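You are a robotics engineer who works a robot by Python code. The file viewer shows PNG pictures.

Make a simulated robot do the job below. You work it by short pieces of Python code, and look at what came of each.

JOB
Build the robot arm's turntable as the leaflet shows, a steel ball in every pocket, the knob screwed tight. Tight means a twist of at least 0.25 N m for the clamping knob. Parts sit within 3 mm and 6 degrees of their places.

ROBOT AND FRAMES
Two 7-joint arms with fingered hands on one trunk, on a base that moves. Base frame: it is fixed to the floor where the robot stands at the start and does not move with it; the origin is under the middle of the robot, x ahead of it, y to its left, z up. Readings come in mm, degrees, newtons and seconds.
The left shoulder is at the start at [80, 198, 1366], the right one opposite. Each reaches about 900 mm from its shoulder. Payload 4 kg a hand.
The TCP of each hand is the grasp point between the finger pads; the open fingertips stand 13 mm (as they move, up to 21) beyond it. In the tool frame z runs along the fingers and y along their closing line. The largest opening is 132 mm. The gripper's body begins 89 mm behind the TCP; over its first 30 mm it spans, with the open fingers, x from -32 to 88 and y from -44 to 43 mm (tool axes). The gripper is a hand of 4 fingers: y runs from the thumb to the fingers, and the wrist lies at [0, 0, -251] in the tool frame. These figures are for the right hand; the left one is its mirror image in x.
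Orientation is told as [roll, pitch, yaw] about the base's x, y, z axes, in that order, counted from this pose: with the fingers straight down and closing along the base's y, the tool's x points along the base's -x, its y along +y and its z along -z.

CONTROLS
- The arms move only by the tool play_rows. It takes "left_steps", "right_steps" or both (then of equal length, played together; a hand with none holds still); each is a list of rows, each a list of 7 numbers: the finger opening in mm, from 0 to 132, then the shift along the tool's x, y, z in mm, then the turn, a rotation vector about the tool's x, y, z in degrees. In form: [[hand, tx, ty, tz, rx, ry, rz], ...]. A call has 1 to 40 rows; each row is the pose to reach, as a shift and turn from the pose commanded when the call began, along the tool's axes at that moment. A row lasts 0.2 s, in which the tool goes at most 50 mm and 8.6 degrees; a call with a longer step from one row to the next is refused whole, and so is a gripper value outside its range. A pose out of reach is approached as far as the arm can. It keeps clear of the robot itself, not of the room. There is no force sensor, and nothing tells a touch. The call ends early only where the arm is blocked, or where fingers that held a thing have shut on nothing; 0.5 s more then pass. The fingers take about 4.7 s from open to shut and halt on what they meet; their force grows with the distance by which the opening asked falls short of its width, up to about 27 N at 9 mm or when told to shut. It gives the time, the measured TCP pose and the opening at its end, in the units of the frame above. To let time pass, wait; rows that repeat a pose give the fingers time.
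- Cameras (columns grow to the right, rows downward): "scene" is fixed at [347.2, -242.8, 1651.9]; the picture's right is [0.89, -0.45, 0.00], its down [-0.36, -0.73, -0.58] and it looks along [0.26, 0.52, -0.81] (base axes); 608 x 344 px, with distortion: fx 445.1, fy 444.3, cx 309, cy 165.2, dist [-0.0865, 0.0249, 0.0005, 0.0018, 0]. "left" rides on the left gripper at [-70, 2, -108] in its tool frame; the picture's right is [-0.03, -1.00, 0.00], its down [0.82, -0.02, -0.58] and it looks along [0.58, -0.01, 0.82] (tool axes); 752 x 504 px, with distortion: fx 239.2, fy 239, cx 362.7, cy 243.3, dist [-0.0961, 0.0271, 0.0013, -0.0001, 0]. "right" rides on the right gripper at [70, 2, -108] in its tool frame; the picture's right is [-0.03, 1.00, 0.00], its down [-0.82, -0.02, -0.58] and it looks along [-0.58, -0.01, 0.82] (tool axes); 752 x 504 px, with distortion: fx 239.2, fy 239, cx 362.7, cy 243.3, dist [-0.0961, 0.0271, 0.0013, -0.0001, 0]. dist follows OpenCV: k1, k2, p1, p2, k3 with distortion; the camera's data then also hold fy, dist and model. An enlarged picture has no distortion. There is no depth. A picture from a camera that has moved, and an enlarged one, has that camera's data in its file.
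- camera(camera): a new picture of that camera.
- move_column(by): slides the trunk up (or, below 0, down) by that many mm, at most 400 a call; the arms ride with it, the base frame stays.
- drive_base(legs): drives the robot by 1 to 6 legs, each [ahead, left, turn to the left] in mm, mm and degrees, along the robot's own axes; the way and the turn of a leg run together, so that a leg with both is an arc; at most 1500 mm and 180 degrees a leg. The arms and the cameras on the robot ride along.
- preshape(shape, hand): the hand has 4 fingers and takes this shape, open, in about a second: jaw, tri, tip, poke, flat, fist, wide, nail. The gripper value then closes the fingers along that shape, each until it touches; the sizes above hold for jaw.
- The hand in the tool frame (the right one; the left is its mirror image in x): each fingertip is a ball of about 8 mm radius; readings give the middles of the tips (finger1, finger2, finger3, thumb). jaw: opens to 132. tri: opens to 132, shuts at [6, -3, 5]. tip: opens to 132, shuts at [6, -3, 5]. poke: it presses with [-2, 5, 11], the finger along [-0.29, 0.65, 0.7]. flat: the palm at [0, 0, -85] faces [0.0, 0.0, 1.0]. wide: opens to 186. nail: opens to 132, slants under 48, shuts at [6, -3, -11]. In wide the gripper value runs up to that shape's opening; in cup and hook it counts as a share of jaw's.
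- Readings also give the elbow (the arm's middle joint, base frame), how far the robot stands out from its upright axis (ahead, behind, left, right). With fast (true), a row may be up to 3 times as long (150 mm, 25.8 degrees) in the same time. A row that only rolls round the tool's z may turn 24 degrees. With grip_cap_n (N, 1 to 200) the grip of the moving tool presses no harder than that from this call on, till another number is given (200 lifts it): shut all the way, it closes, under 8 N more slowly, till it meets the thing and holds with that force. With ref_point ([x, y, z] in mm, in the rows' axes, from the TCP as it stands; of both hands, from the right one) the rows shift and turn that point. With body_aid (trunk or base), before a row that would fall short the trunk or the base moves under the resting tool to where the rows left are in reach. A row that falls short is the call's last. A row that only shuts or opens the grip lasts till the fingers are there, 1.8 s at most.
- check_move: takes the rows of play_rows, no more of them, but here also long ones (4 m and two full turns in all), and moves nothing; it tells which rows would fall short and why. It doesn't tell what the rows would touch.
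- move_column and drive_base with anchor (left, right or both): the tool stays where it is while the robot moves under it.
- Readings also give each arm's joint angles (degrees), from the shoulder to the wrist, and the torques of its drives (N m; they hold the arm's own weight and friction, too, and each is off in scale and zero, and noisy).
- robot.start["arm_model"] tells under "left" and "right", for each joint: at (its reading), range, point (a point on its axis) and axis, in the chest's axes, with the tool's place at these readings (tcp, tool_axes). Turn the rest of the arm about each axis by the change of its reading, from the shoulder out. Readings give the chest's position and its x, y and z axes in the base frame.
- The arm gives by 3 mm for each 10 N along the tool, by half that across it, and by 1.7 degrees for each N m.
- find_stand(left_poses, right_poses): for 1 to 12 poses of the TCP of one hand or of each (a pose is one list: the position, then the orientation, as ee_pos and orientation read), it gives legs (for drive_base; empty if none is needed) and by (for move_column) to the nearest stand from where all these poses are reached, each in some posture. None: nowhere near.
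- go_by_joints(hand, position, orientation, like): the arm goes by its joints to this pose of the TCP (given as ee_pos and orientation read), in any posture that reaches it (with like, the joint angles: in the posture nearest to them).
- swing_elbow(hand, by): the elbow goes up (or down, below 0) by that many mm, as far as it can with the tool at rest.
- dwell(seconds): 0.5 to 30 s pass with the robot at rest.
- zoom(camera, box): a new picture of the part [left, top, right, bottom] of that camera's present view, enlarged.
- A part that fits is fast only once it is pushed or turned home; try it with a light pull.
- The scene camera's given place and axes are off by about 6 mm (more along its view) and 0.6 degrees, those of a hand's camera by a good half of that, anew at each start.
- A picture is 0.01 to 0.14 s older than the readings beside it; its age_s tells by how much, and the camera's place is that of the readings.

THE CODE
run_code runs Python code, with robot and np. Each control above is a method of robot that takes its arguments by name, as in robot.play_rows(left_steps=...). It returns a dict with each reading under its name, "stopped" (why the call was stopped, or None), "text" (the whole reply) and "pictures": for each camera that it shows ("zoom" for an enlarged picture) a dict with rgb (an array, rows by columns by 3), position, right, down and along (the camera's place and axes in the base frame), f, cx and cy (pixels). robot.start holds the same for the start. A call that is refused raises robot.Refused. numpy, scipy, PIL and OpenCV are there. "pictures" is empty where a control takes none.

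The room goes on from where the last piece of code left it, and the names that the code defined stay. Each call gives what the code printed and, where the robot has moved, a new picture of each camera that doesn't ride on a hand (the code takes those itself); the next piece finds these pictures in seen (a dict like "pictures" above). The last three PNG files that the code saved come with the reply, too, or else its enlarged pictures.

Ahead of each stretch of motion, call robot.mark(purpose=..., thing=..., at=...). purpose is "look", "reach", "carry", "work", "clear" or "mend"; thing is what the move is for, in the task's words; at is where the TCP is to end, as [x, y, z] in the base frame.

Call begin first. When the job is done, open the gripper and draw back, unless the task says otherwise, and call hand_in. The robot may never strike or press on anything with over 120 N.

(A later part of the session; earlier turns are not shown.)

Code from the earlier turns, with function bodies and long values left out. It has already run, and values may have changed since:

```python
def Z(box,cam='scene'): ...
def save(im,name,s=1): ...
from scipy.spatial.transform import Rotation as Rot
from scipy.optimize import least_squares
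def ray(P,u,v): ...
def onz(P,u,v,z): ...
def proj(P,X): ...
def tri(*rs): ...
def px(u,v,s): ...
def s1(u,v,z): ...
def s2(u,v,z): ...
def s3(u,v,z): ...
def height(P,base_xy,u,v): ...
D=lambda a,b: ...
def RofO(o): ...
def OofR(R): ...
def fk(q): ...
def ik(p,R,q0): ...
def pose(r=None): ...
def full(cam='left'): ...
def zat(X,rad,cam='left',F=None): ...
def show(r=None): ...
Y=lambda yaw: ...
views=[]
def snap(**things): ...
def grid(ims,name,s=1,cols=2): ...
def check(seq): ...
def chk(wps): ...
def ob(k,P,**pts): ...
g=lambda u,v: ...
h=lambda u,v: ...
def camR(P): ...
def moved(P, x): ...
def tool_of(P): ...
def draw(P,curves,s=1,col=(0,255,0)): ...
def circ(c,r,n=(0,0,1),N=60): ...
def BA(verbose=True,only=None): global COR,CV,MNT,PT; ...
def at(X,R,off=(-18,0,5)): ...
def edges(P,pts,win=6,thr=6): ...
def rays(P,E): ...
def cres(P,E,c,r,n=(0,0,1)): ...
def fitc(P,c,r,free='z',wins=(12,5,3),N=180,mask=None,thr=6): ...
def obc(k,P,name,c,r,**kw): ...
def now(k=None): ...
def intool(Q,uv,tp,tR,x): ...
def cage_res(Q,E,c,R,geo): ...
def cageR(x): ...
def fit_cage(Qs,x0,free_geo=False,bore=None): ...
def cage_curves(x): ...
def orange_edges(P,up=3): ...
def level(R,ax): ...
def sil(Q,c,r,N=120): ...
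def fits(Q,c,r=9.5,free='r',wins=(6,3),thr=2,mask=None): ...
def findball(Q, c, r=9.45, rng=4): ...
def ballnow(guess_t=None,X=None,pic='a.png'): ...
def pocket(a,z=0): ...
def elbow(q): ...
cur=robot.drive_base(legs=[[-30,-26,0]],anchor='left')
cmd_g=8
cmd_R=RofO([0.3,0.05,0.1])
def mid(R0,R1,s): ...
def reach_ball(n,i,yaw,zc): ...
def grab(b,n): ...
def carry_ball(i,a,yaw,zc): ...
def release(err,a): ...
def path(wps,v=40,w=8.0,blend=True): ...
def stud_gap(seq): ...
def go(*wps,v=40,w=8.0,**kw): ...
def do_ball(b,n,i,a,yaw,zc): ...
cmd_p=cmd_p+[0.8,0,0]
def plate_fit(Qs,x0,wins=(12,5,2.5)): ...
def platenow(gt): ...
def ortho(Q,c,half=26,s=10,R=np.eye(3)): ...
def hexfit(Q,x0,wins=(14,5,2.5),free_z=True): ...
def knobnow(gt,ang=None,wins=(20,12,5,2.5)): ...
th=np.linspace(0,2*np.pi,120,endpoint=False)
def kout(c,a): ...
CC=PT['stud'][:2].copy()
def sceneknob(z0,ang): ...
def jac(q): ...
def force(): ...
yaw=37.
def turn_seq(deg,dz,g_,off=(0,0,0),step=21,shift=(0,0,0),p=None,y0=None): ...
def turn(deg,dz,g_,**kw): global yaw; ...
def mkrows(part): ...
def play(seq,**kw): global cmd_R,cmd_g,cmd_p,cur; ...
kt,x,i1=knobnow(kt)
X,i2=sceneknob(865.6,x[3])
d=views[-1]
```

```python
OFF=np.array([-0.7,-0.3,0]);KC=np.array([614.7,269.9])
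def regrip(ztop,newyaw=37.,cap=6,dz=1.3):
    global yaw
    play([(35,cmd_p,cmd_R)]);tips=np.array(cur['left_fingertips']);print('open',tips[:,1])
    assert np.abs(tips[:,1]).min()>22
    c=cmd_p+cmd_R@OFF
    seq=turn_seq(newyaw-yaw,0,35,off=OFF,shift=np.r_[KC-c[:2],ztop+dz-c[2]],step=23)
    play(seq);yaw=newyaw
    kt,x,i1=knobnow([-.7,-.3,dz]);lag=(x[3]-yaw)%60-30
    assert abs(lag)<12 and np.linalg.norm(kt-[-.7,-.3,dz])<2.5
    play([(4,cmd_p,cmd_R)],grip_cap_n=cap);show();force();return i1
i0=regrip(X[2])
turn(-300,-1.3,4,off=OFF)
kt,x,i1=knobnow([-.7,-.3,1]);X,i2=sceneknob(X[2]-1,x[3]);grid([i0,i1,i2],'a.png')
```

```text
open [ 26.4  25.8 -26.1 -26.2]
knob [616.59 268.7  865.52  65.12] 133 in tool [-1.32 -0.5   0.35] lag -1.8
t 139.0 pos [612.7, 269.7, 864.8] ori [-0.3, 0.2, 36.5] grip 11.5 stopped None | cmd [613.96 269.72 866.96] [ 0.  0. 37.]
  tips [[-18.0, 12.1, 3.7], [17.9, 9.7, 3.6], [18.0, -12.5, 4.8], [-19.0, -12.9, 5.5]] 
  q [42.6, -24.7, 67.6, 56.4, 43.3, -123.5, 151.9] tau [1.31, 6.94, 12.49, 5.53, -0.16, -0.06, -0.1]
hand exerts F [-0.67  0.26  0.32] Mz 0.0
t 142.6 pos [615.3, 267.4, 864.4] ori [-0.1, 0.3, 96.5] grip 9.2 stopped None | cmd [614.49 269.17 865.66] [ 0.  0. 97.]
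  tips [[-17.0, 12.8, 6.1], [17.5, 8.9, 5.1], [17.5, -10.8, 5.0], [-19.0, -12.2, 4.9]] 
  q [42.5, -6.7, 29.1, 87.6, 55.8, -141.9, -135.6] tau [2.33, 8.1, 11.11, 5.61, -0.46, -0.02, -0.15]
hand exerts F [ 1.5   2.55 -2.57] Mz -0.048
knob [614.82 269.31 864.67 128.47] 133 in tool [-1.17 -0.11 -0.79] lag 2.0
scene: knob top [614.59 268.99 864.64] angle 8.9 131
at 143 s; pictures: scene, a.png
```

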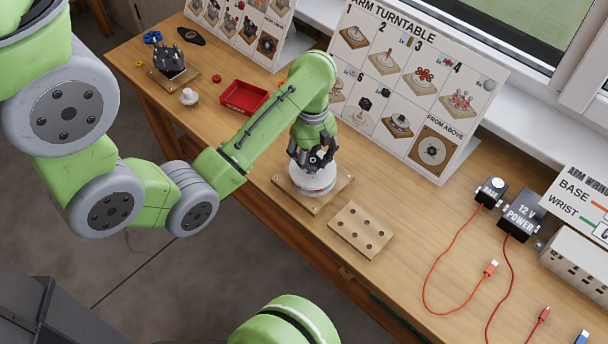

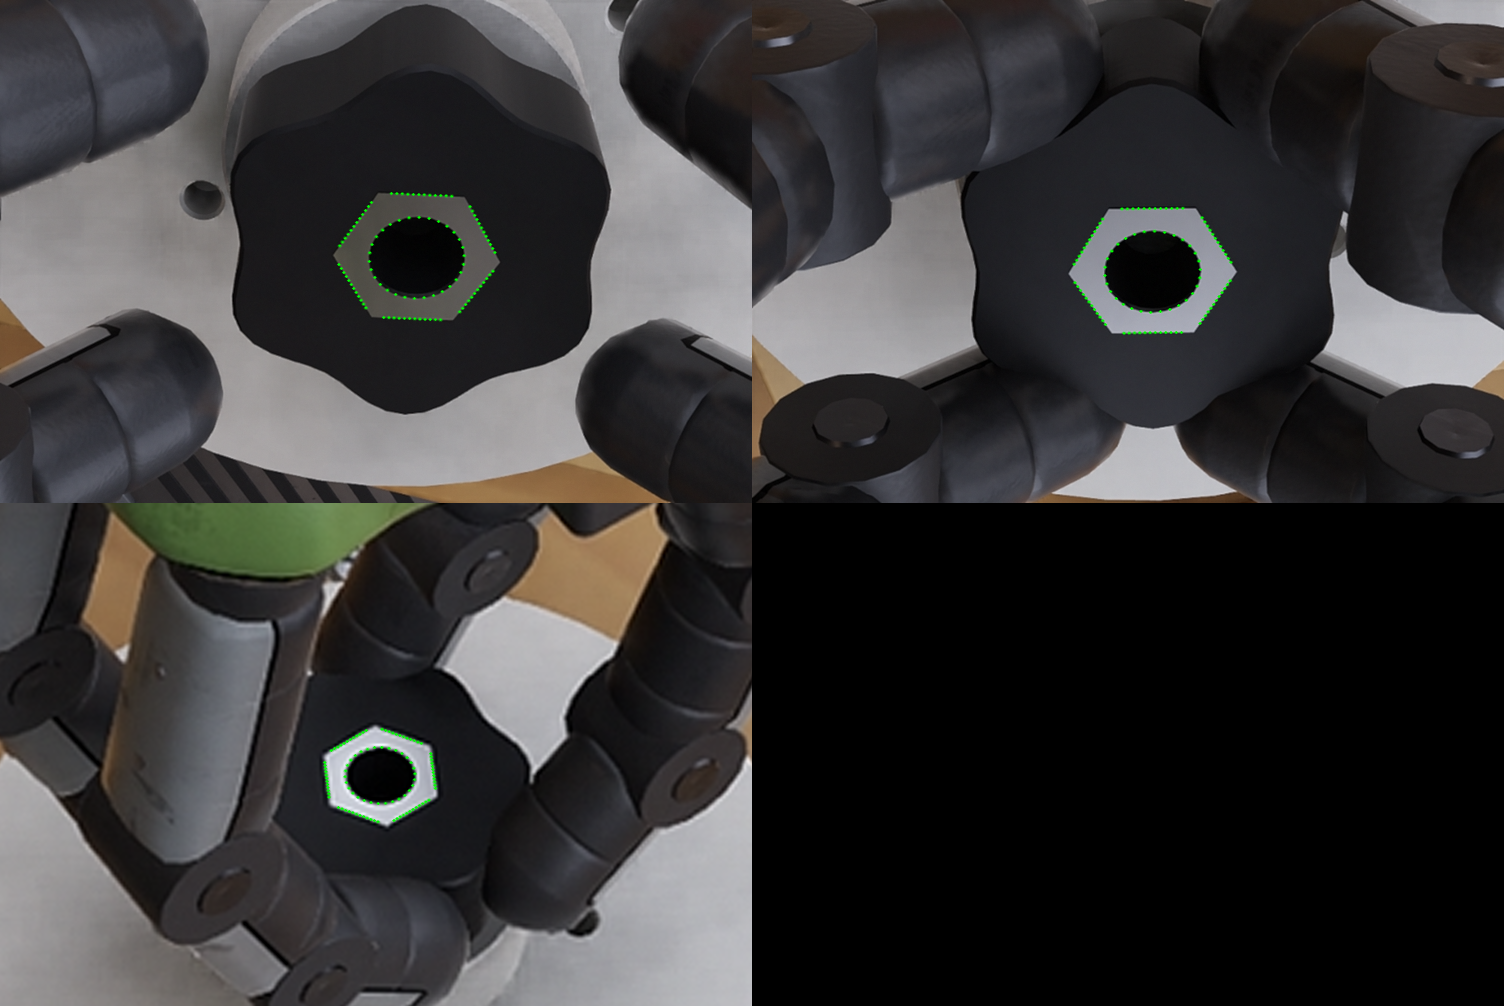

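```python
OFF=np.array([-0.9,-0.3,0]);KC=np.array([614.7,269.6])
i0=regrip(X[2],dz=3.0)
turn(-300,-1.0,4,off=OFF)
kt,x,i1=knobnow([-.7,-.3,1]);X,i2=sceneknob(X[2]-1,x[3]);grid([i0,i1,i2,zat(PT['stud']-[0,0,25],75,'scene')],'a.png')
```

```text
open [ 24.5  26.5 -26.1 -26.2]
knob [614.68 270.6  865.45  68.63] 133 in tool [-1.17 -0.35  1.67] lag 1.5
t 149.1 pos [614.7, 268.6, 866.4] ori [0.0, 0.3, 36.9] grip 9.3 stopped None | cmd [613.8  269.3  867.64] [ 0.  0. 37.]
  tips [[-19.1, 13.3, 4.2], [17.8, 9.1, 4.2], [18.0, -10.6, 4.2], [-18.8, -12.0, 4.8]] 
  q [42.4, -25.0, 68.3, 56.0, 43.2, -123.7, 152.4] tau [1.66, 6.73, 12.49, 5.72, -0.41, -0.24, -0.11]
hand exerts F [-1.22  1.12  0.72] Mz -0.009
t 152.8 pos [614.7, 267.4, 865.8] ori [-0.1, 0.1, 96.7] grip 7.4 stopped None | cmd [614.51 268.67 866.64] [ 0.  0. 97.]
  tips [[-19.1, 13.3, 4.2], [18.3, 10.4, 5.2], [17.9, -9.7, 5.6], [-19.5, -11.5, 5.0]] 
  q [42.2, -6.3, 28.2, 88.2, 55.5, -142.0, -135.2] tau [1.47, 7.61, 10.53, 4.94, -0.42, -0.41, -0.09]
hand exerts F [-1.33  1.35 -1.91] Mz 0.005
knob [615.   270.99 864.24 131.53] 133 in tool [-1.23  0.3   1.08] lag 4.8
scene: knob top [614.59 269.   863.58] angle 11.7 132
at 153 s; pictures: scene, a.png
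```

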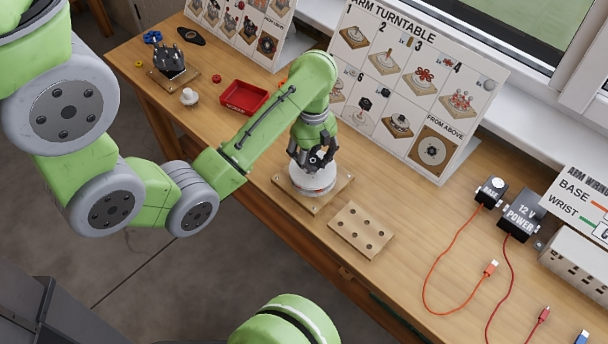

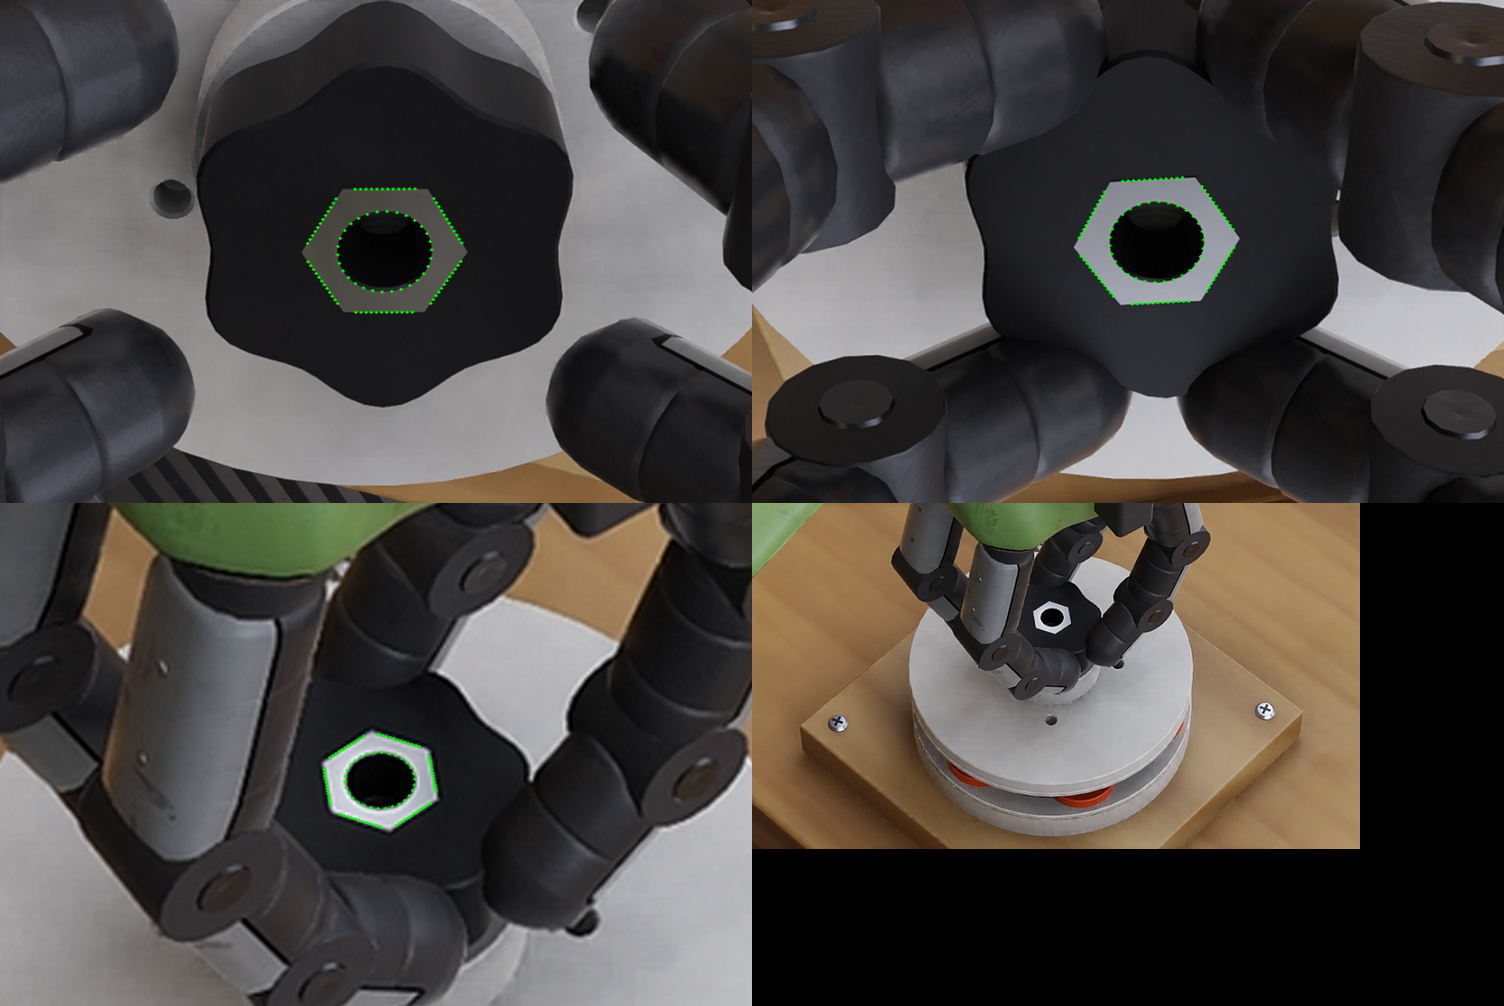

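```python
i0=regrip(X[2],newyaw=42.,cap=9,dz=2.8)
F=turn(-170,-0.6,4,off=OFF)
while abs(F[3])<0.12 and yaw>-265:
    F=turn(-20,-0.07,4,off=OFF)
kt,x,i1=knobnow([-.7,-.3,1]);X,i2=sceneknob(X[2]-(42-yaw)/288,x[3]);grid([i0,i1,i2,zat(PT['stud']-[0,0,25],75,'scene')],'a.png');print(yaw)
```

```text
open [ 25.1  25.9 -25.7 -25.6]
knob [615.1  269.28 863.5   71.42] 133 in tool [-1.   -0.05  0.82] lag -0.6
t 159.1 pos [614.0, 268.8, 864.6] ori [0.0, 0.4, 41.6] grip 10.5 stopped None | cmd [613.83 269.22 866.38] [ 0.  0. 42.]
  tips [[-18.0, 11.8, 5.0], [18.3, 11.1, 3.9], [17.6, -11.9, 4.5], [-18.4, -11.7, 5.0]] 
  q [42.4, -25.6, 69.9, 53.8, 42.2, -121.9, 156.2] tau [1.24, 7.31, 12.74, 5.29, -0.01, -0.19, -0.06]
hand exerts F [-1.65 -0.61  1.4 ] Mz 0.04
t 161.4 pos [614.4, 267.7, 864.3] ori [0.0, -0.3, -128.3] grip 8.9 stopped None | cmd [615.49 270.12 865.78] [   0.    0. -128.]
  tips [[-18.0, 11.8, 5.0], [17.5, 11.0, 3.2], [18.3, -10.1, 3.7], [-19.1, -10.6, 5.0]] 
  q [42.5, -15.3, 47.3, 73.6, 49.8, -133.8, -6.4] tau [1.67, 9.47, 12.89, 6.58, -0.66, -0.32, -0.1]
hand exerts F [-0.25  2.59  2.38] Mz -0.003
t 161.9 pos [614.4, 267.6, 864.2] ori [0.0, -0.4, -148.1] grip 8.9 stopped None | cmd [615.62 269.82 865.71] [   0.    0. -148.]
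  tips [[-18.0, 11.8, 5.0], [17.5, 11.0, 3.2], [18.3, -10.1, 3.7], [-19.1, -10.6, 5.0]] 
  q [42.4, -14.1, 45.0, 75.2, 50.6, -135.1, -25.3] tau [2.25, 10.01, 13.36, 6.87, -0.68, -0.32, -0.16]
hand exerts F [0.3  3.11 2.95] Mz -0.062
t 162.6 pos [614.3, 267.5, 864.1] ori [0.2, 0.0, -168.6] grip 9.1 stopped None | cmd [615.64 269.49 865.64] [   0.    0. -168.]
  tips [[-18.0, 11.8, 5.0], [17.5, 11.0, 3.2], [18.3, -10.1, 3.7], [-19.1, -10.6, 5.0]] 
  q [42.3, -11.4, 38.5, 80.4, 52.0, -137.1, -44.1] tau [2.33, 9.5, 12.87, 6.43, -0.61, -0.28, -0.08]
hand exerts F [0.11 2.71 1.91] Mz 0.018
t 163.8 pos [615.4, 269.7, 864.8] ori [0.1, -0.1, 172.0] grip 9.3 stopped None | cmd [615.55 269.18 865.57] [  0.   0. 172.]
  tips [[-18.0, 11.8, 5.0], [17.5, 11.0, 3.2], [17.4, -11.7, 5.1], [-19.1, -10.6, 5.0]] 
  q [42.3, -10.3, 36.6, 81.8, 52.9, -138.4, -62.6] tau [0.79, 8.98, 13.11, 6.65, 0.01, -0.19, -0.08]
hand exerts F [-1.87 -0.81  4.63] Mz 0.017
t 165.0 pos [615.1, 269.3, 864.8] ori [0.4, -0.2, 152.0] grip 9.7 stopped None | cmd [615.35 268.91 865.5 ] [  0.   0. 152.]
  tips [[-18.0, 11.8, 5.0], [17.5, 11.0, 3.2], [17.4, -11.7, 5.1], [-19.4, -11.2, 5.0]] 
  q [42.2, -9.2, 34.4, 83.4, 53.9, -139.8, -81.5] tau [0.09, 8.92, 13.11, 7.01, 0.19, -0.1, -0.09]
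hand exerts F [-2.3  -1.91  5.78] Mz 0.007
t 165.7 pos [614.6, 267.1, 863.8] ori [0.4, 0.1, 131.9] grip 9.1 stopped None | cmd [615.08 268.73 865.43] [  0.   0. 132.]
  tips [[-18.3, 11.3, 5.1], [18.4, 8.5, 4.1], [17.4, -11.7, 5.1], [-19.3, -11.2, 5.7]] 
  q [42.2, -8.2, 32.1, 85.3, 54.8, -140.9, -100.8] tau [0.06, 8.86, 12.98, 6.78, 0.49, 0.11, -0.07]
hand exerts F [-1.93 -2.96  5.27] Mz 0.027
t 166.4 pos [614.2, 267.2, 863.8] ori [0.0, 0.2, 111.6] grip 8.7 stopped None | cmd [614.76 268.65 865.36] [  0.   0. 112.]
  tips [[-18.3, 11.3, 5.1], [18.4, 8.5, 4.1], [17.4, -11.7, 5.1], [-19.3, -11.2, 5.7]] 
  q [42.2, -7.2, 29.5, 87.5, 55.2, -141.4, -120.6] tau [0.35, 9.42, 12.25, 7.0, 0.66, 0.24, -0.11]
hand exerts F [-1.3  -3.25  4.77] Mz -0.012
t 167.1 pos [613.2, 268.7, 864.0] ori [0.2, 0.3, 91.7] grip 8.7 stopped None | cmd [614.43 268.69 865.29] [ 0.  0. 92.]
  tips [[-18.3, 11.3, 5.1], [18.4, 8.5, 4.1], [17.9, -10.8, 4.1], [-19.3, -11.2, 5.7]] 
  q [42.3, -6.0, 27.2, 89.0, 56.1, -142.7, -139.7] tau [0.62, 8.37, 12.28, 6.85, 0.34, -0.2, -0.09]
hand exerts F [-3.75 -2.79  5.9 ] Mz 0.008
knob [615.3  270.42 862.51 124.42] 133 in tool [-1.12 -0.76  0.55] lag 2.7
scene: knob top [614.6  268.99 862.49] angle 4.3 131
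-268.0
at 167 s; pictures: scene, a.png
```

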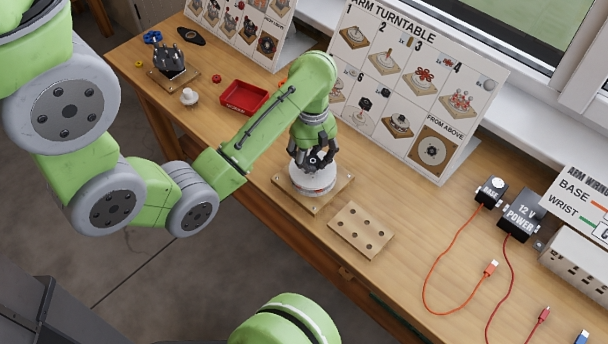

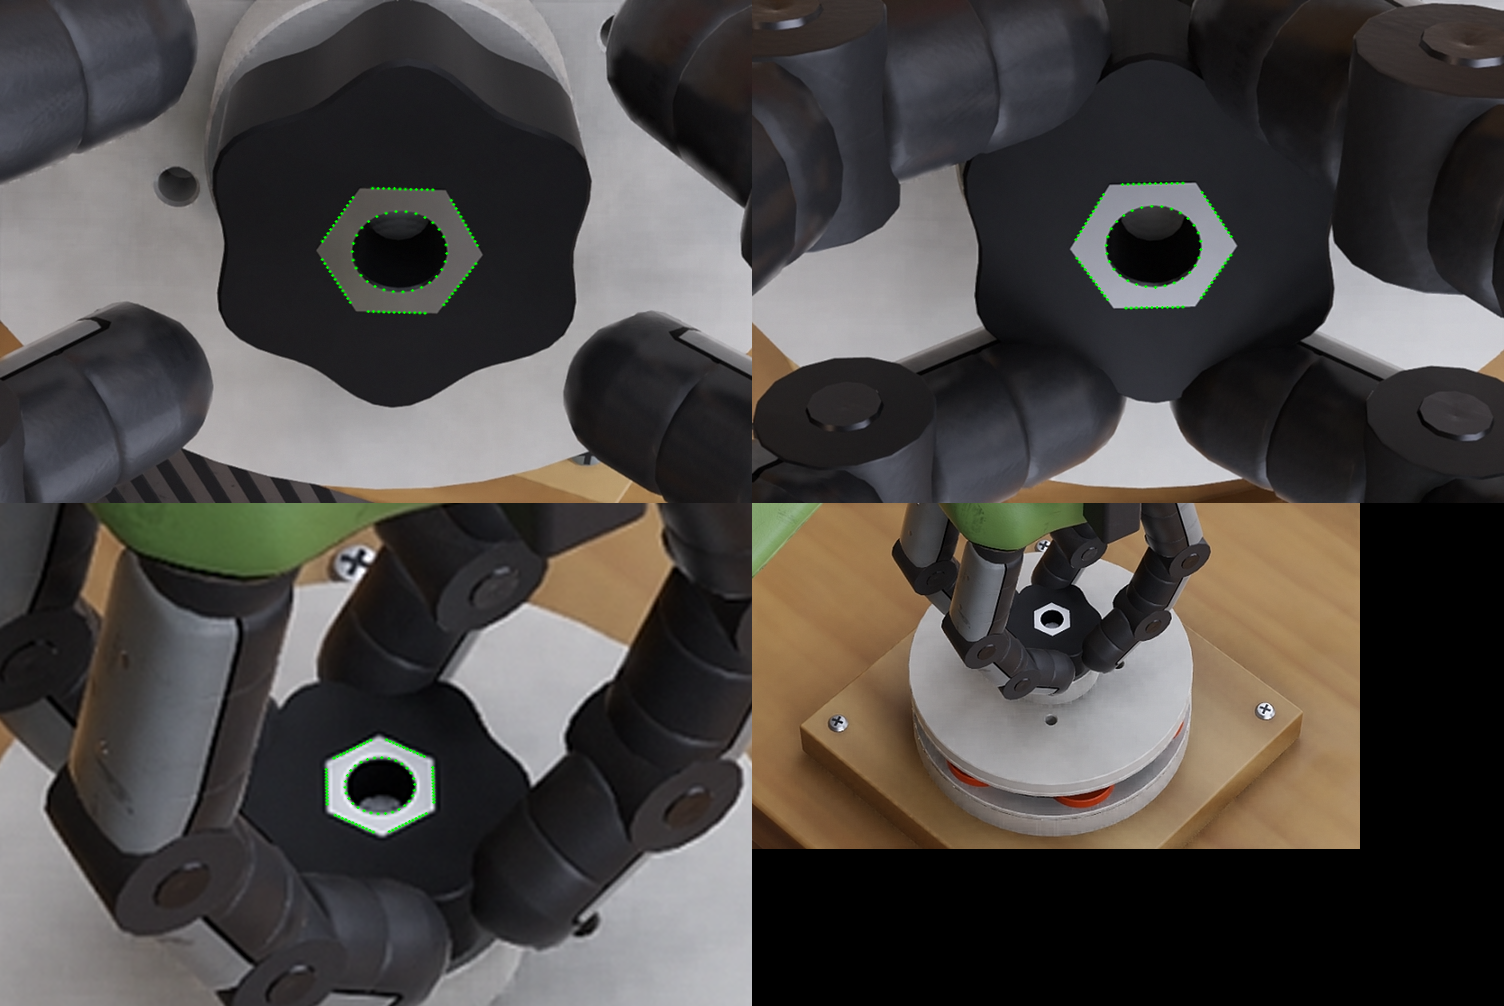

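```python
play([(35,cmd_p,cmd_R)]);c=cmd_p+cmd_R@OFF;OFF=np.array([-0.9,-0.5,0])
play(turn_seq(34.5-yaw,0,35,off=OFF,shift=np.r_[KC-c[:2],X[2]+2.6-c[2]],step=23));yaw=34.5;show()
kt,x,i1=knobnow([-.9,-.3,1]);P=zat(np.r_[CC,852],22);Q=moved(P,MNT);Pp=zat(np.r_[CC,833],62)
c_,r_,E=fitc(moved(Pp,MNT),np.r_[CC,833.5],53.9,'z',wins=(10,5,3));print('plate top',c_,'knob top above plate top',x[2]-c_[2])
def kout(c,a,r0=16.7,am=1.3): rr=r0+am*np.cos(6*(th-np.radians(a+30)));return c+np.c_[rr*np.cos(th),rr*np.sin(th),0*th]
def bottom(Q,x,yw):
    hgt=14.5
    for w in (6,3):
        E=edges(Q,kout(x[:3]-[0,0,hgt],x[3]),w,4);uv=proj(Q,x[:3]-[0,0,hgt]);E=E[E[:,1]<uv[1]-75]
        def f(h_):
            dd=rays(Q,E);Xx=Q['position']+dd*((x[2]-h_[0]-Q['position'][2])/dd[:,2])[:,None]-x[:3];t=np.arctan2(Xx[:,1],Xx[:,0])
            return np.hypot(Xx[:,0],Xx[:,1])-(16.7+1.3*np.cos(6*(t-np.radians(x[3]+30))))
        hgt=least_squares(f,[hgt],loss='cauchy',f_scale=.2).x[0]
    return hgt
hg=bottom(Q,x,yaw);print('side height',hg)
Ps=zat(PT['stud'],30,'scene');Qs=moved(Ps,COR['s'])
grid([draw(Q,[kout(x[:3]-[0,0,hg],x[3]),kout(x[:3]-[0,0,.7],x[3]),circ(c_+[0,0,12.25],18.7)]),draw(Qs,[],4)[450:953,830:1582]],'a.png')
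```

```text
t 172.4 pos [612.9, 268.3, 864.1] ori [-0.3, 0.2, 34.6] grip 35.2 stopped None | cmd [613.87 269.51 865.09] [ 0.   0.  34.5]
  tips [[-17.5, 26.8, 5.0], [18.3, 26.2, 5.2], [17.5, -26.4, 5.1], [-18.1, -24.8, 5.3]] 
  q [42.4, -25.0, 67.7, 56.3, 42.9, -123.0, 149.8] tau [1.57, 6.54, 12.24, 5.7, 0.0, 0.13, -0.11]
knob [614.99 270.76 862.71  63.96] 117 in tool [-2.31 -0.15  0.99] lag -0.6
plate top [614.36 270.53 833.29] knob top above plate top 29.41285967264048
side height 14.961469110110496
at 172 s; pictures: scene, a.png
```

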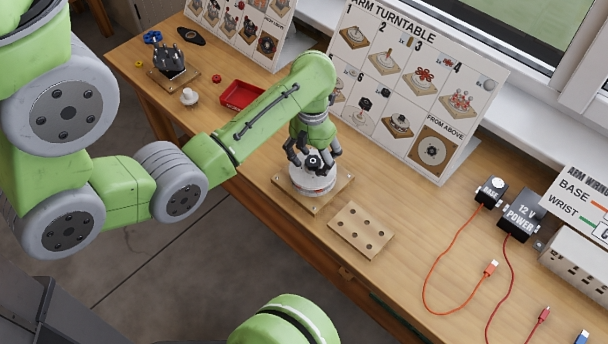

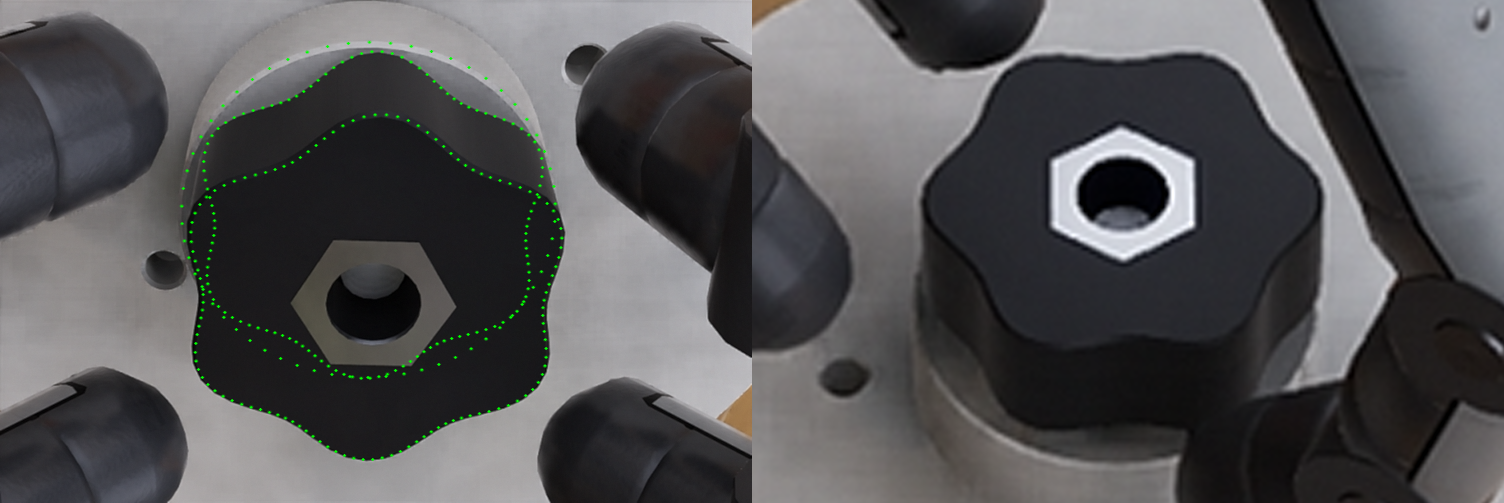

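```python
p1=cmd_p+cmd_R@[-1.0,0.1,0.3];KC=KC+(p1-cmd_p)[:2]
play([(30,p1,cmd_R),(4,p1,cmd_R)],grip_cap_n=10);show();force()
F=turn(-200,-1.2,4,off=OFF)
while abs(F[3])<0.10 and yaw>-270:
    F=turn(-20,-0.07,4,off=OFF)
kt,x,i1=knobnow([-.7,-.3,1]);X,i2=sceneknob(X[2]-(34.5-yaw)/288,x[3]);grid([i1,i2,zat(PT['stud']-[0,0,25],75,'scene')],'a.png');print(yaw)
```

```text
t 174.2 pos [615.5, 269.7, 863.8] ori [-0.3, 0.2, 34.4] grip 7.1 stopped None | cmd [614.64 270.16 864.79] [ 0.   0.  34.5]
  tips [[-17.7, 10.4, 5.7], [18.4, 9.7, 5.6], [18.5, -11.1, 5.3], [-19.0, -10.7, 5.1]] 
  q [42.6, -24.8, 67.6, 56.3, 42.9, -122.9, 149.3] tau [1.09, 7.36, 12.31, 5.38, -0.02, 0.0, -0.08]
hand exerts F [-0.48 -0.24  0.08] Mz 0.019
t 177.0 pos [615.7, 268.7, 862.8] ori [0.0, -0.2, -166.0] grip 6.4 stopped None | cmd [616.66 270.   863.59] [   0.     0.  -165.5]
  tips [[-18.6, 11.9, 4.6], [18.4, 9.7, 5.6], [18.5, -11.1, 5.3], [-19.8, -9.9, 4.5]] 
  q [42.4, -11.6, 39.6, 78.8, 51.4, -136.3, -42.1] tau [2.69, 8.93, 11.38, 5.24, -0.78, -0.26, -0.15]
hand exerts F [ 1.5   4.08 -2.93] Mz -0.053
t 177.7 pos [615.7, 268.3, 862.9] ori [0.4, 0.0, 174.3] grip 5.6 stopped None | cmd [616.52 269.67 863.52] [  0.    0.  174.5]
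  tips [[-18.6, 11.9, 4.6], [18.1, 8.6, 5.1], [18.5, -11.1, 5.3], [-19.8, -9.9, 4.5]] 
  q [42.4, -10.6, 37.4, 80.6, 52.4, -137.4, -61.3] tau [1.31, 9.78, 12.17, 6.08, -0.3, 0.34, -0.17]
hand exerts F [ 3.59  2.39 -1.77] Mz -0.073
t 178.4 pos [615.5, 268.3, 862.7] ori [0.3, -0.3, 154.4] grip 5.5 stopped None | cmd [616.26 269.42 863.45] [  0.    0.  154.5]
  tips [[-18.6, 11.9, 4.6], [18.1, 8.6, 5.1], [17.5, -10.1, 4.3], [-19.8, -9.9, 4.5]] 
  q [42.2, -9.4, 35.1, 82.1, 52.8, -138.5, -80.2] tau [1.4, 9.24, 11.93, 5.62, -0.11, 0.24, -0.18]
hand exerts F [ 2.56  1.44 -1.88] Mz -0.083
t 179.1 pos [615.3, 268.2, 862.4] ori [0.3, 0.2, 134.4] grip 6.6 stopped None | cmd [615.94 269.26 863.38] [  0.    0.  134.5]
  tips [[-18.6, 11.9, 4.6], [18.1, 8.6, 5.1], [17.7, -10.9, 4.8], [-19.8, -9.9, 4.5]] 
  q [42.4, -8.3, 32.8, 83.9, 53.8, -139.3, -99.6] tau [1.52, 8.21, 11.21, 5.2, -0.43, 0.11, -0.11]
hand exerts F [ 2.15  2.38 -3.55] Mz -0.012
t 179.8 pos [615.2, 268.3, 861.4] ori [0.2, 0.0, 114.2] grip 5.8 stopped None | cmd [615.59 269.23 863.31] [  0.    0.  114.5]
  tips [[-18.6, 11.9, 4.6], [18.1, 8.6, 5.1], [18.0, -11.1, 4.5], [-20.6, -8.4, 5.3]] 
  q [42.3, -7.2, 30.5, 85.6, 54.2, -140.2, -119.1] tau [2.29, 8.83, 10.65, 5.25, -0.51, -0.29, -0.21]
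hand exerts F [ 0.88  2.87 -2.84] Mz -0.113
knob [614.55 269.78 862.87 149.43] 133 in tool [-1.13  0.17  0.13] lag 5.2
scene: knob top [614.7  268.94 861.6 ] angle 29.6 38
-245.5
at 180 s; pictures: scene, a.png
```

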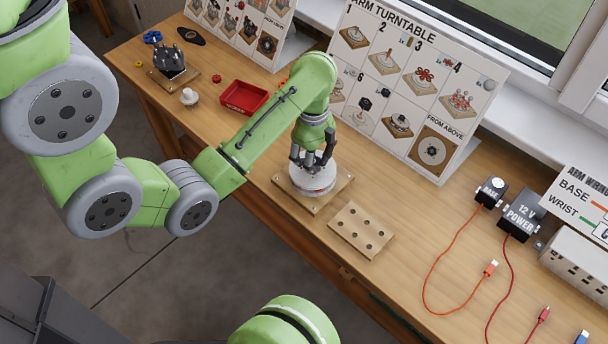

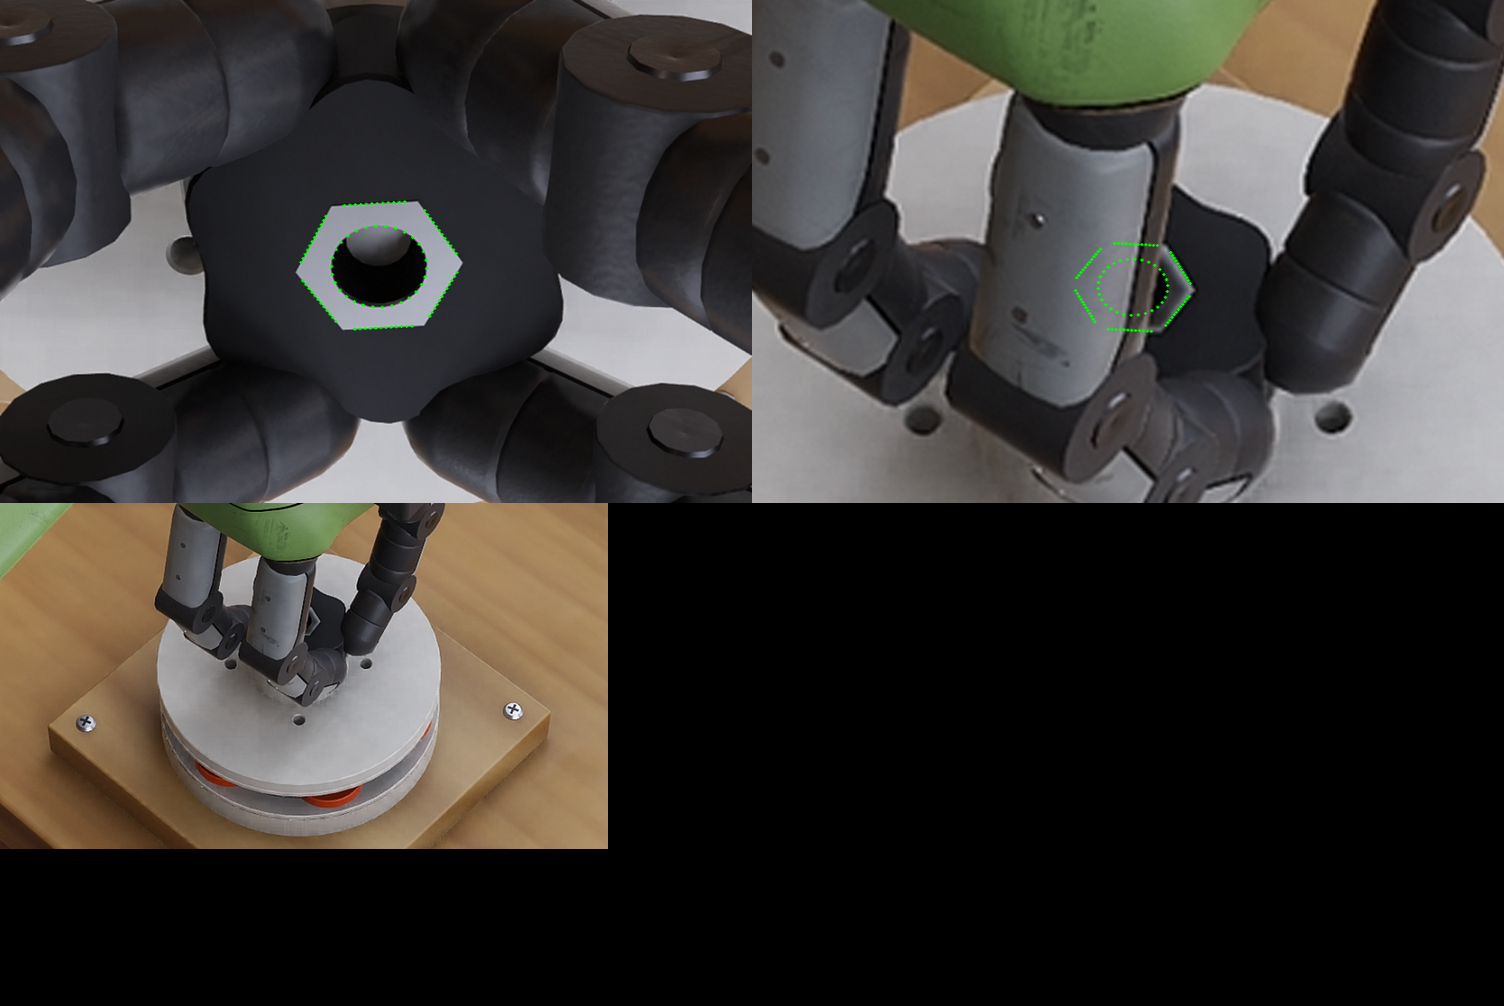

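```python
log=[]
for i in range(3):
    F=turn(-13,0,0,off=OFF,cap=16)
    kt,x,i1=knobnow(kt,ang=x[3]-10);log.append((yaw,round(x[3],1),round(F[3],2)))
    if abs(F[3])>0.33: break
print(log);grid([i1,zat(PT['stud']-[0,0,25],75,'scene')],'a.png')
```

```text
t 180.7 pos [613.6, 266.7, 861.4] ori [0.2, 0.2, 101.4] grip 6.8 stopped None | cmd [615.36 269.27 863.31] [  0.    0.  101.5]
  tips [[-18.5, 11.8, 5.4], [18.0, 6.7, 4.2], [18.2, -10.5, 4.1], [-21.5, -6.1, 3.1]] 
  q [42.2, -6.7, 28.9, 86.9, 54.5, -140.5, -131.6] tau [1.64, 8.74, 11.31, 6.01, -0.64, -0.27, -0.29]
hand exerts F [ 0.93  3.1  -1.2 ] Mz -0.191
knob [614.47 269.83 860.75 140.81] 133 in tool [-1.38 -0.5  -0.7 ] lag 9.4
t 181.3 pos [613.1, 266.7, 861.3] ori [-0.1, 0.2, 88.5] grip 6.7 stopped None | cmd [615.14 269.37 863.31] [ 0.   0.  88.5]
  tips [[-18.5, 11.8, 5.4], [17.8, 6.6, 4.5], [18.1, -11.4, 4.3], [-21.5, -6.1, 3.1]] 
  q [42.3, -6.2, 27.4, 88.2, 54.9, -141.0, -144.2] tau [1.44, 9.47, 11.98, 6.48, -0.47, -0.22, -0.36]
hand exerts F [1.07 2.57 0.51] Mz -0.261
knob [614.62 271.07 861.42 130.1 ] 133 in tool [-1.6  -0.7  -0.84] lag 11.6
t 181.8 pos [613.9, 267.0, 861.2] ori [0.5, 0.4, 76.1] grip 6.2 stopped None | cmd [614.96 269.51 863.31] [ 0.   0.  75.5]
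  tips [[-18.5, 11.8, 5.4], [18.3, 5.1, 3.0], [18.1, -11.4, 4.3], [-21.6, -6.1, 3.0]] 
  q [42.2, -5.1, 26.1, 88.6, 55.6, -142.1, -155.8] tau [1.21, 10.95, 12.55, 6.46, -0.16, 0.07, -0.52]
hand exerts F [ 3.67  2.52 -0.3 ] Mz -0.424
knob [615.06 269.77 861.11 120.61] 133 in tool [-1.92 -0.82 -1.04] lag 14.6
[(-258.5, np.float64(140.8), np.float64(-0.19)), (-271.5, np.float64(130.1), np.float64(-0.26)), (-284.5, np.float64(120.6), np.float64(-0.42))]
at 182 s; pictures: scene, a.png
```

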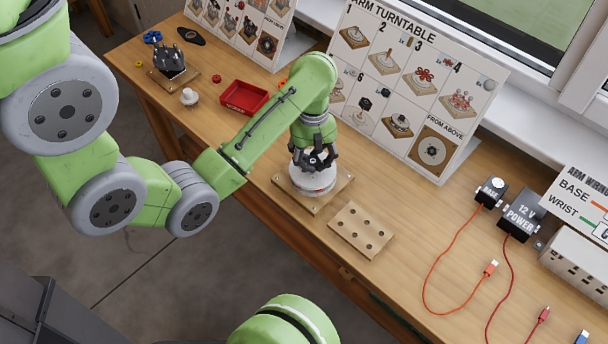

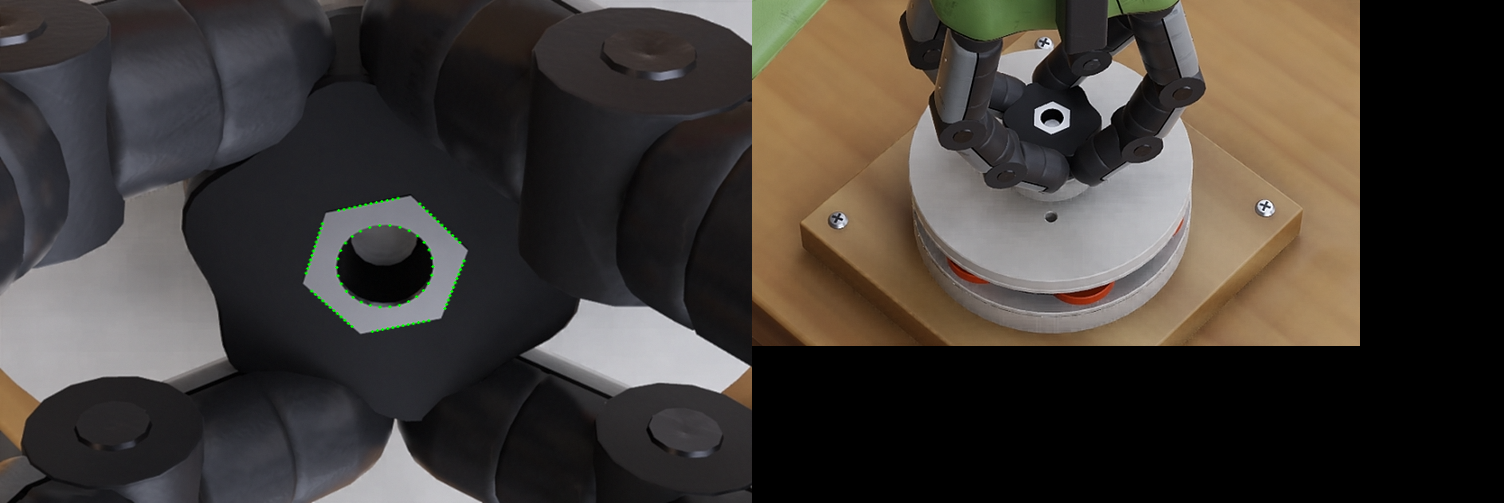

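```python
F=turn(-6,0,0,off=OFF)
kt,x,i1=knobnow(kt,ang=x[3]-4);log.append((yaw,round(x[3],1),round(F[3],2)));print(log)
X,i2=sceneknob(861.5,x[3]);grid([i1,i2],'a.png')
```

```text
t 182.4 pos [613.8, 267.0, 861.2] ori [0.2, 0.3, 69.9] grip 5.8 stopped None | cmd [614.88 269.59 863.31] [ 0.   0.  69.5]
  tips [[-17.5, 12.2, 4.8], [18.3, 5.1, 3.0], [18.1, -11.4, 4.3], [-21.3, -5.4, 2.6]] 
  q [42.4, -4.8, 25.2, 89.2, 55.8, -142.0, -162.1] tau [1.85, 11.6, 13.31, 6.75, -0.46, 0.06, -0.52]
hand exerts F [ 4.88  4.26 -0.22] Mz -0.423
knob [614.75 270.45 860.96 116.3 ] 133 in tool [-2.09 -0.77 -1.13] lag 16.4
[(-258.5, np.float64(140.8), np.float64(-0.19)), (-271.5, np.float64(130.1), np.float64(-0.26)), (-284.5, np.float64(120.6), np.float64(-0.42)), (-290.5, np.float64(116.3), np.float64(-0.42))]
scene: knob top [614.6  268.99 861.5 ] angle 56.8 128
at 182 s; pictures: scene, a.png
```

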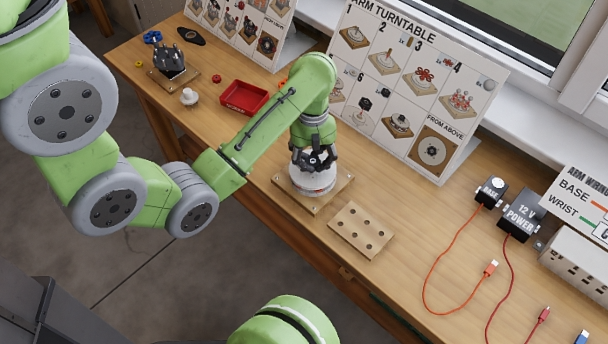

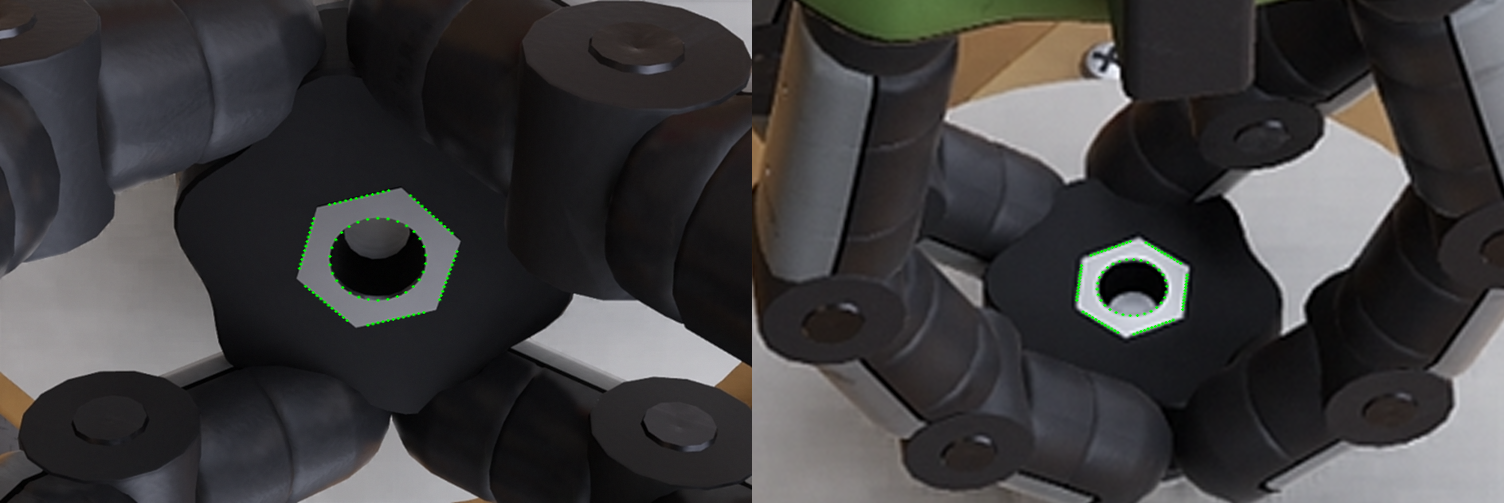

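```python
robot.mark(purpose='clear',thing='clamping knob',at=[590,262,975])
play([(38,cmd_p,cmd_R)]);show();force()
go((cmd_p+[0,0,35],cmd_R,50,18),([590,262,975],cmd_R,72,30));force()
X,i2=sceneknob(861.5,56.8)
Pf=zat(PT['stud']-[0,0,30],80,'scene');Qf=moved(Pf,COR['s']);print(fitc(Qf,np.r_[CC,833.5],53.85,'r',wins=(3,2))[:2])
save(Pf['rgb'],'b.png',2);grid([zat(np.r_[CC,830],75),full()],'a.png')
a=robot.start['pictures']['scene']['rgb'];b_=full('scene')['rgb'];grid([a,b_],'c.png',1.3)
```

```text
t 183.7 pos [615.5, 269.5, 861.7] ori [-0.2, 0.2, 69.4] grip 40.0 stopped None | cmd [614.88 269.59 863.31] [ 0.   0.  69.5]
  tips [[-18.6, 27.0, 4.9], [18.0, 28.0, 5.1], [17.9, -27.2, 4.3], [-17.0, -27.0, 4.9]] 
  q [42.5, -4.8, 25.3, 89.4, 55.9, -142.1, -162.7] tau [1.12, 7.87, 10.39, 5.34, -0.05, 0.07, -0.08]
hand exerts F [ 0.18  0.12 -2.17] Mz 0.018
rows 8 gap 21.5
t 185.8 pos [590.8, 260.3, 973.8] ori [-0.2, 0.2, 69.4] grip 70.9 stopped None | cmd [590. 262. 975.] [ 0.   0.  69.5]
  tips [[-18.1, 44.0, 5.0], [18.4, 42.9, 5.1], [17.3, -42.9, 4.9], [-17.7, -44.5, 5.2]] 
  q [42.5, -27.0, 71.3, 74.1, 75.7, -165.0, -142.9] tau [1.08, 6.02, 12.34, 4.99, 0.02, -0.02, -0.04]
hand exerts F [-3.76 -1.61  0.94] Mz 0.06
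scene: knob top [614.6  268.99 861.63] angle 57.8 127
(array([614.18, 269.38, 833.5 ]), np.float64(53.86667818686709))
at 186 s; pictures: scene, b.png, a.png, c.png
```

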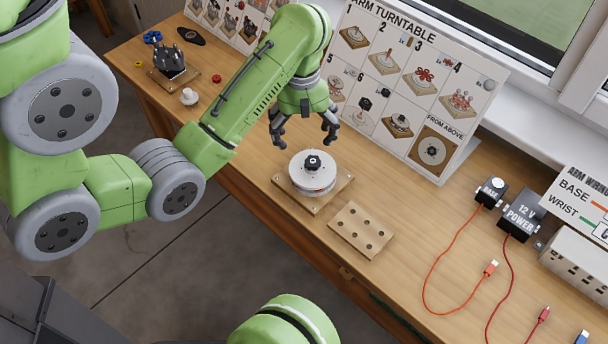

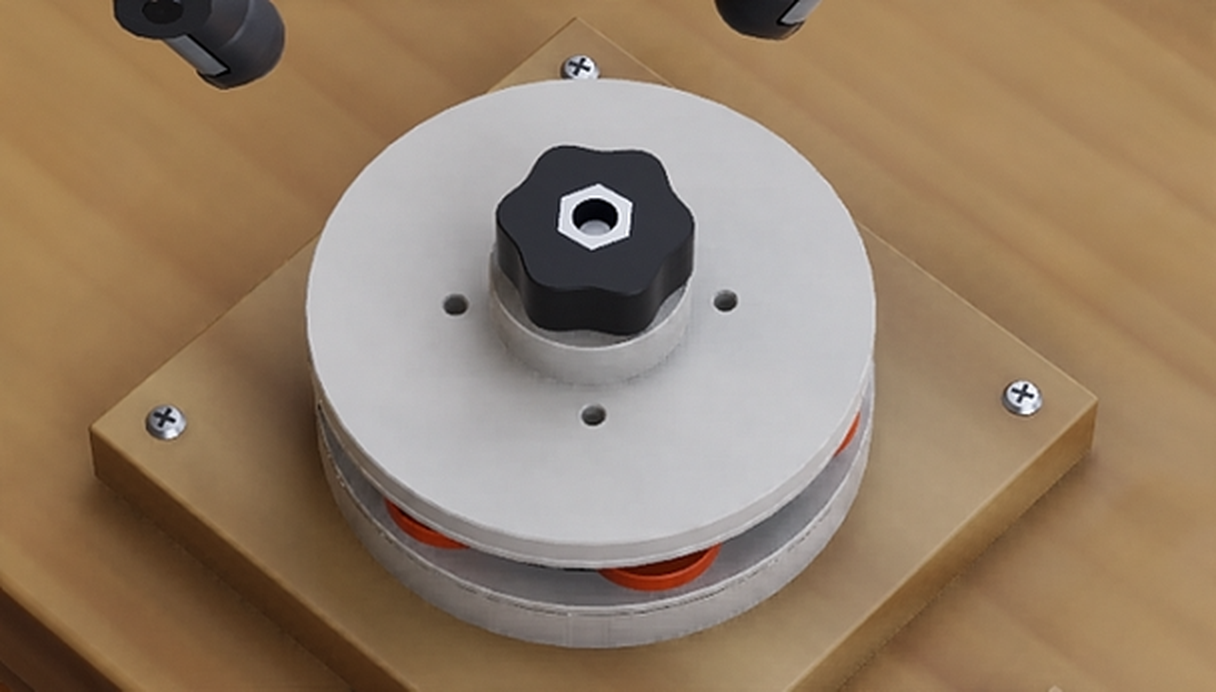

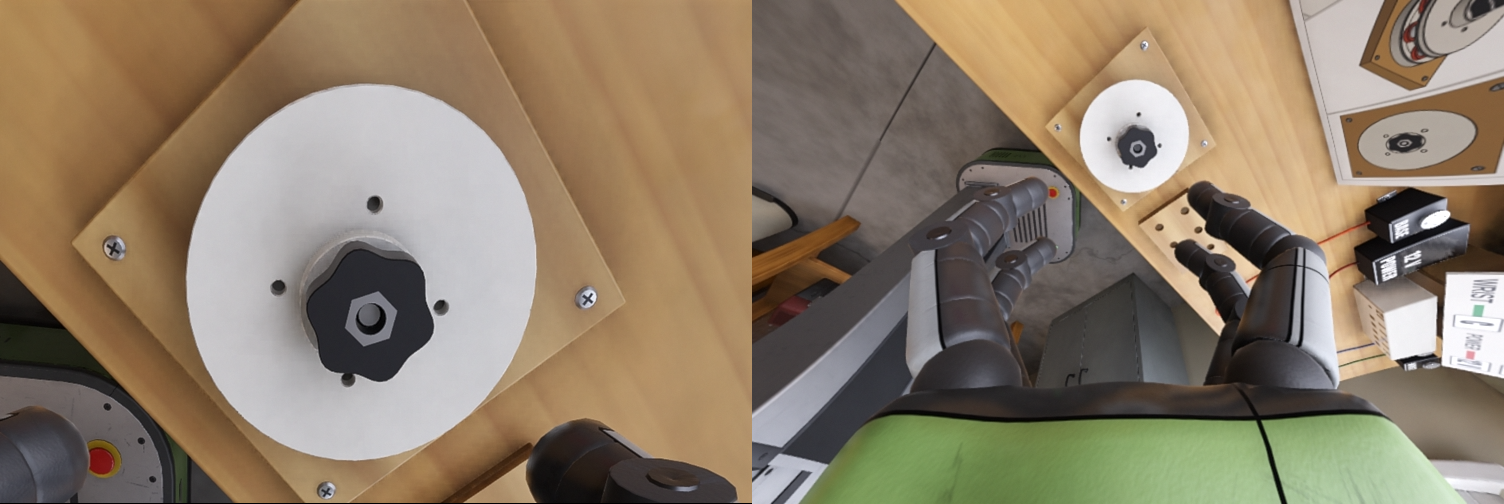

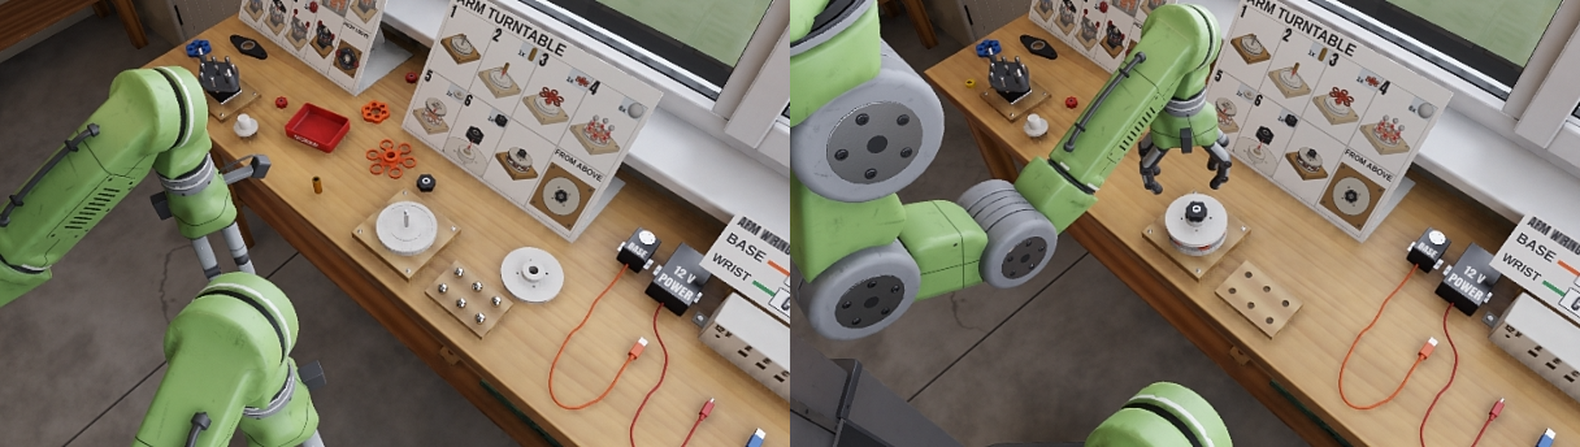

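Request:
hand_in()

```text
Handed in.
```

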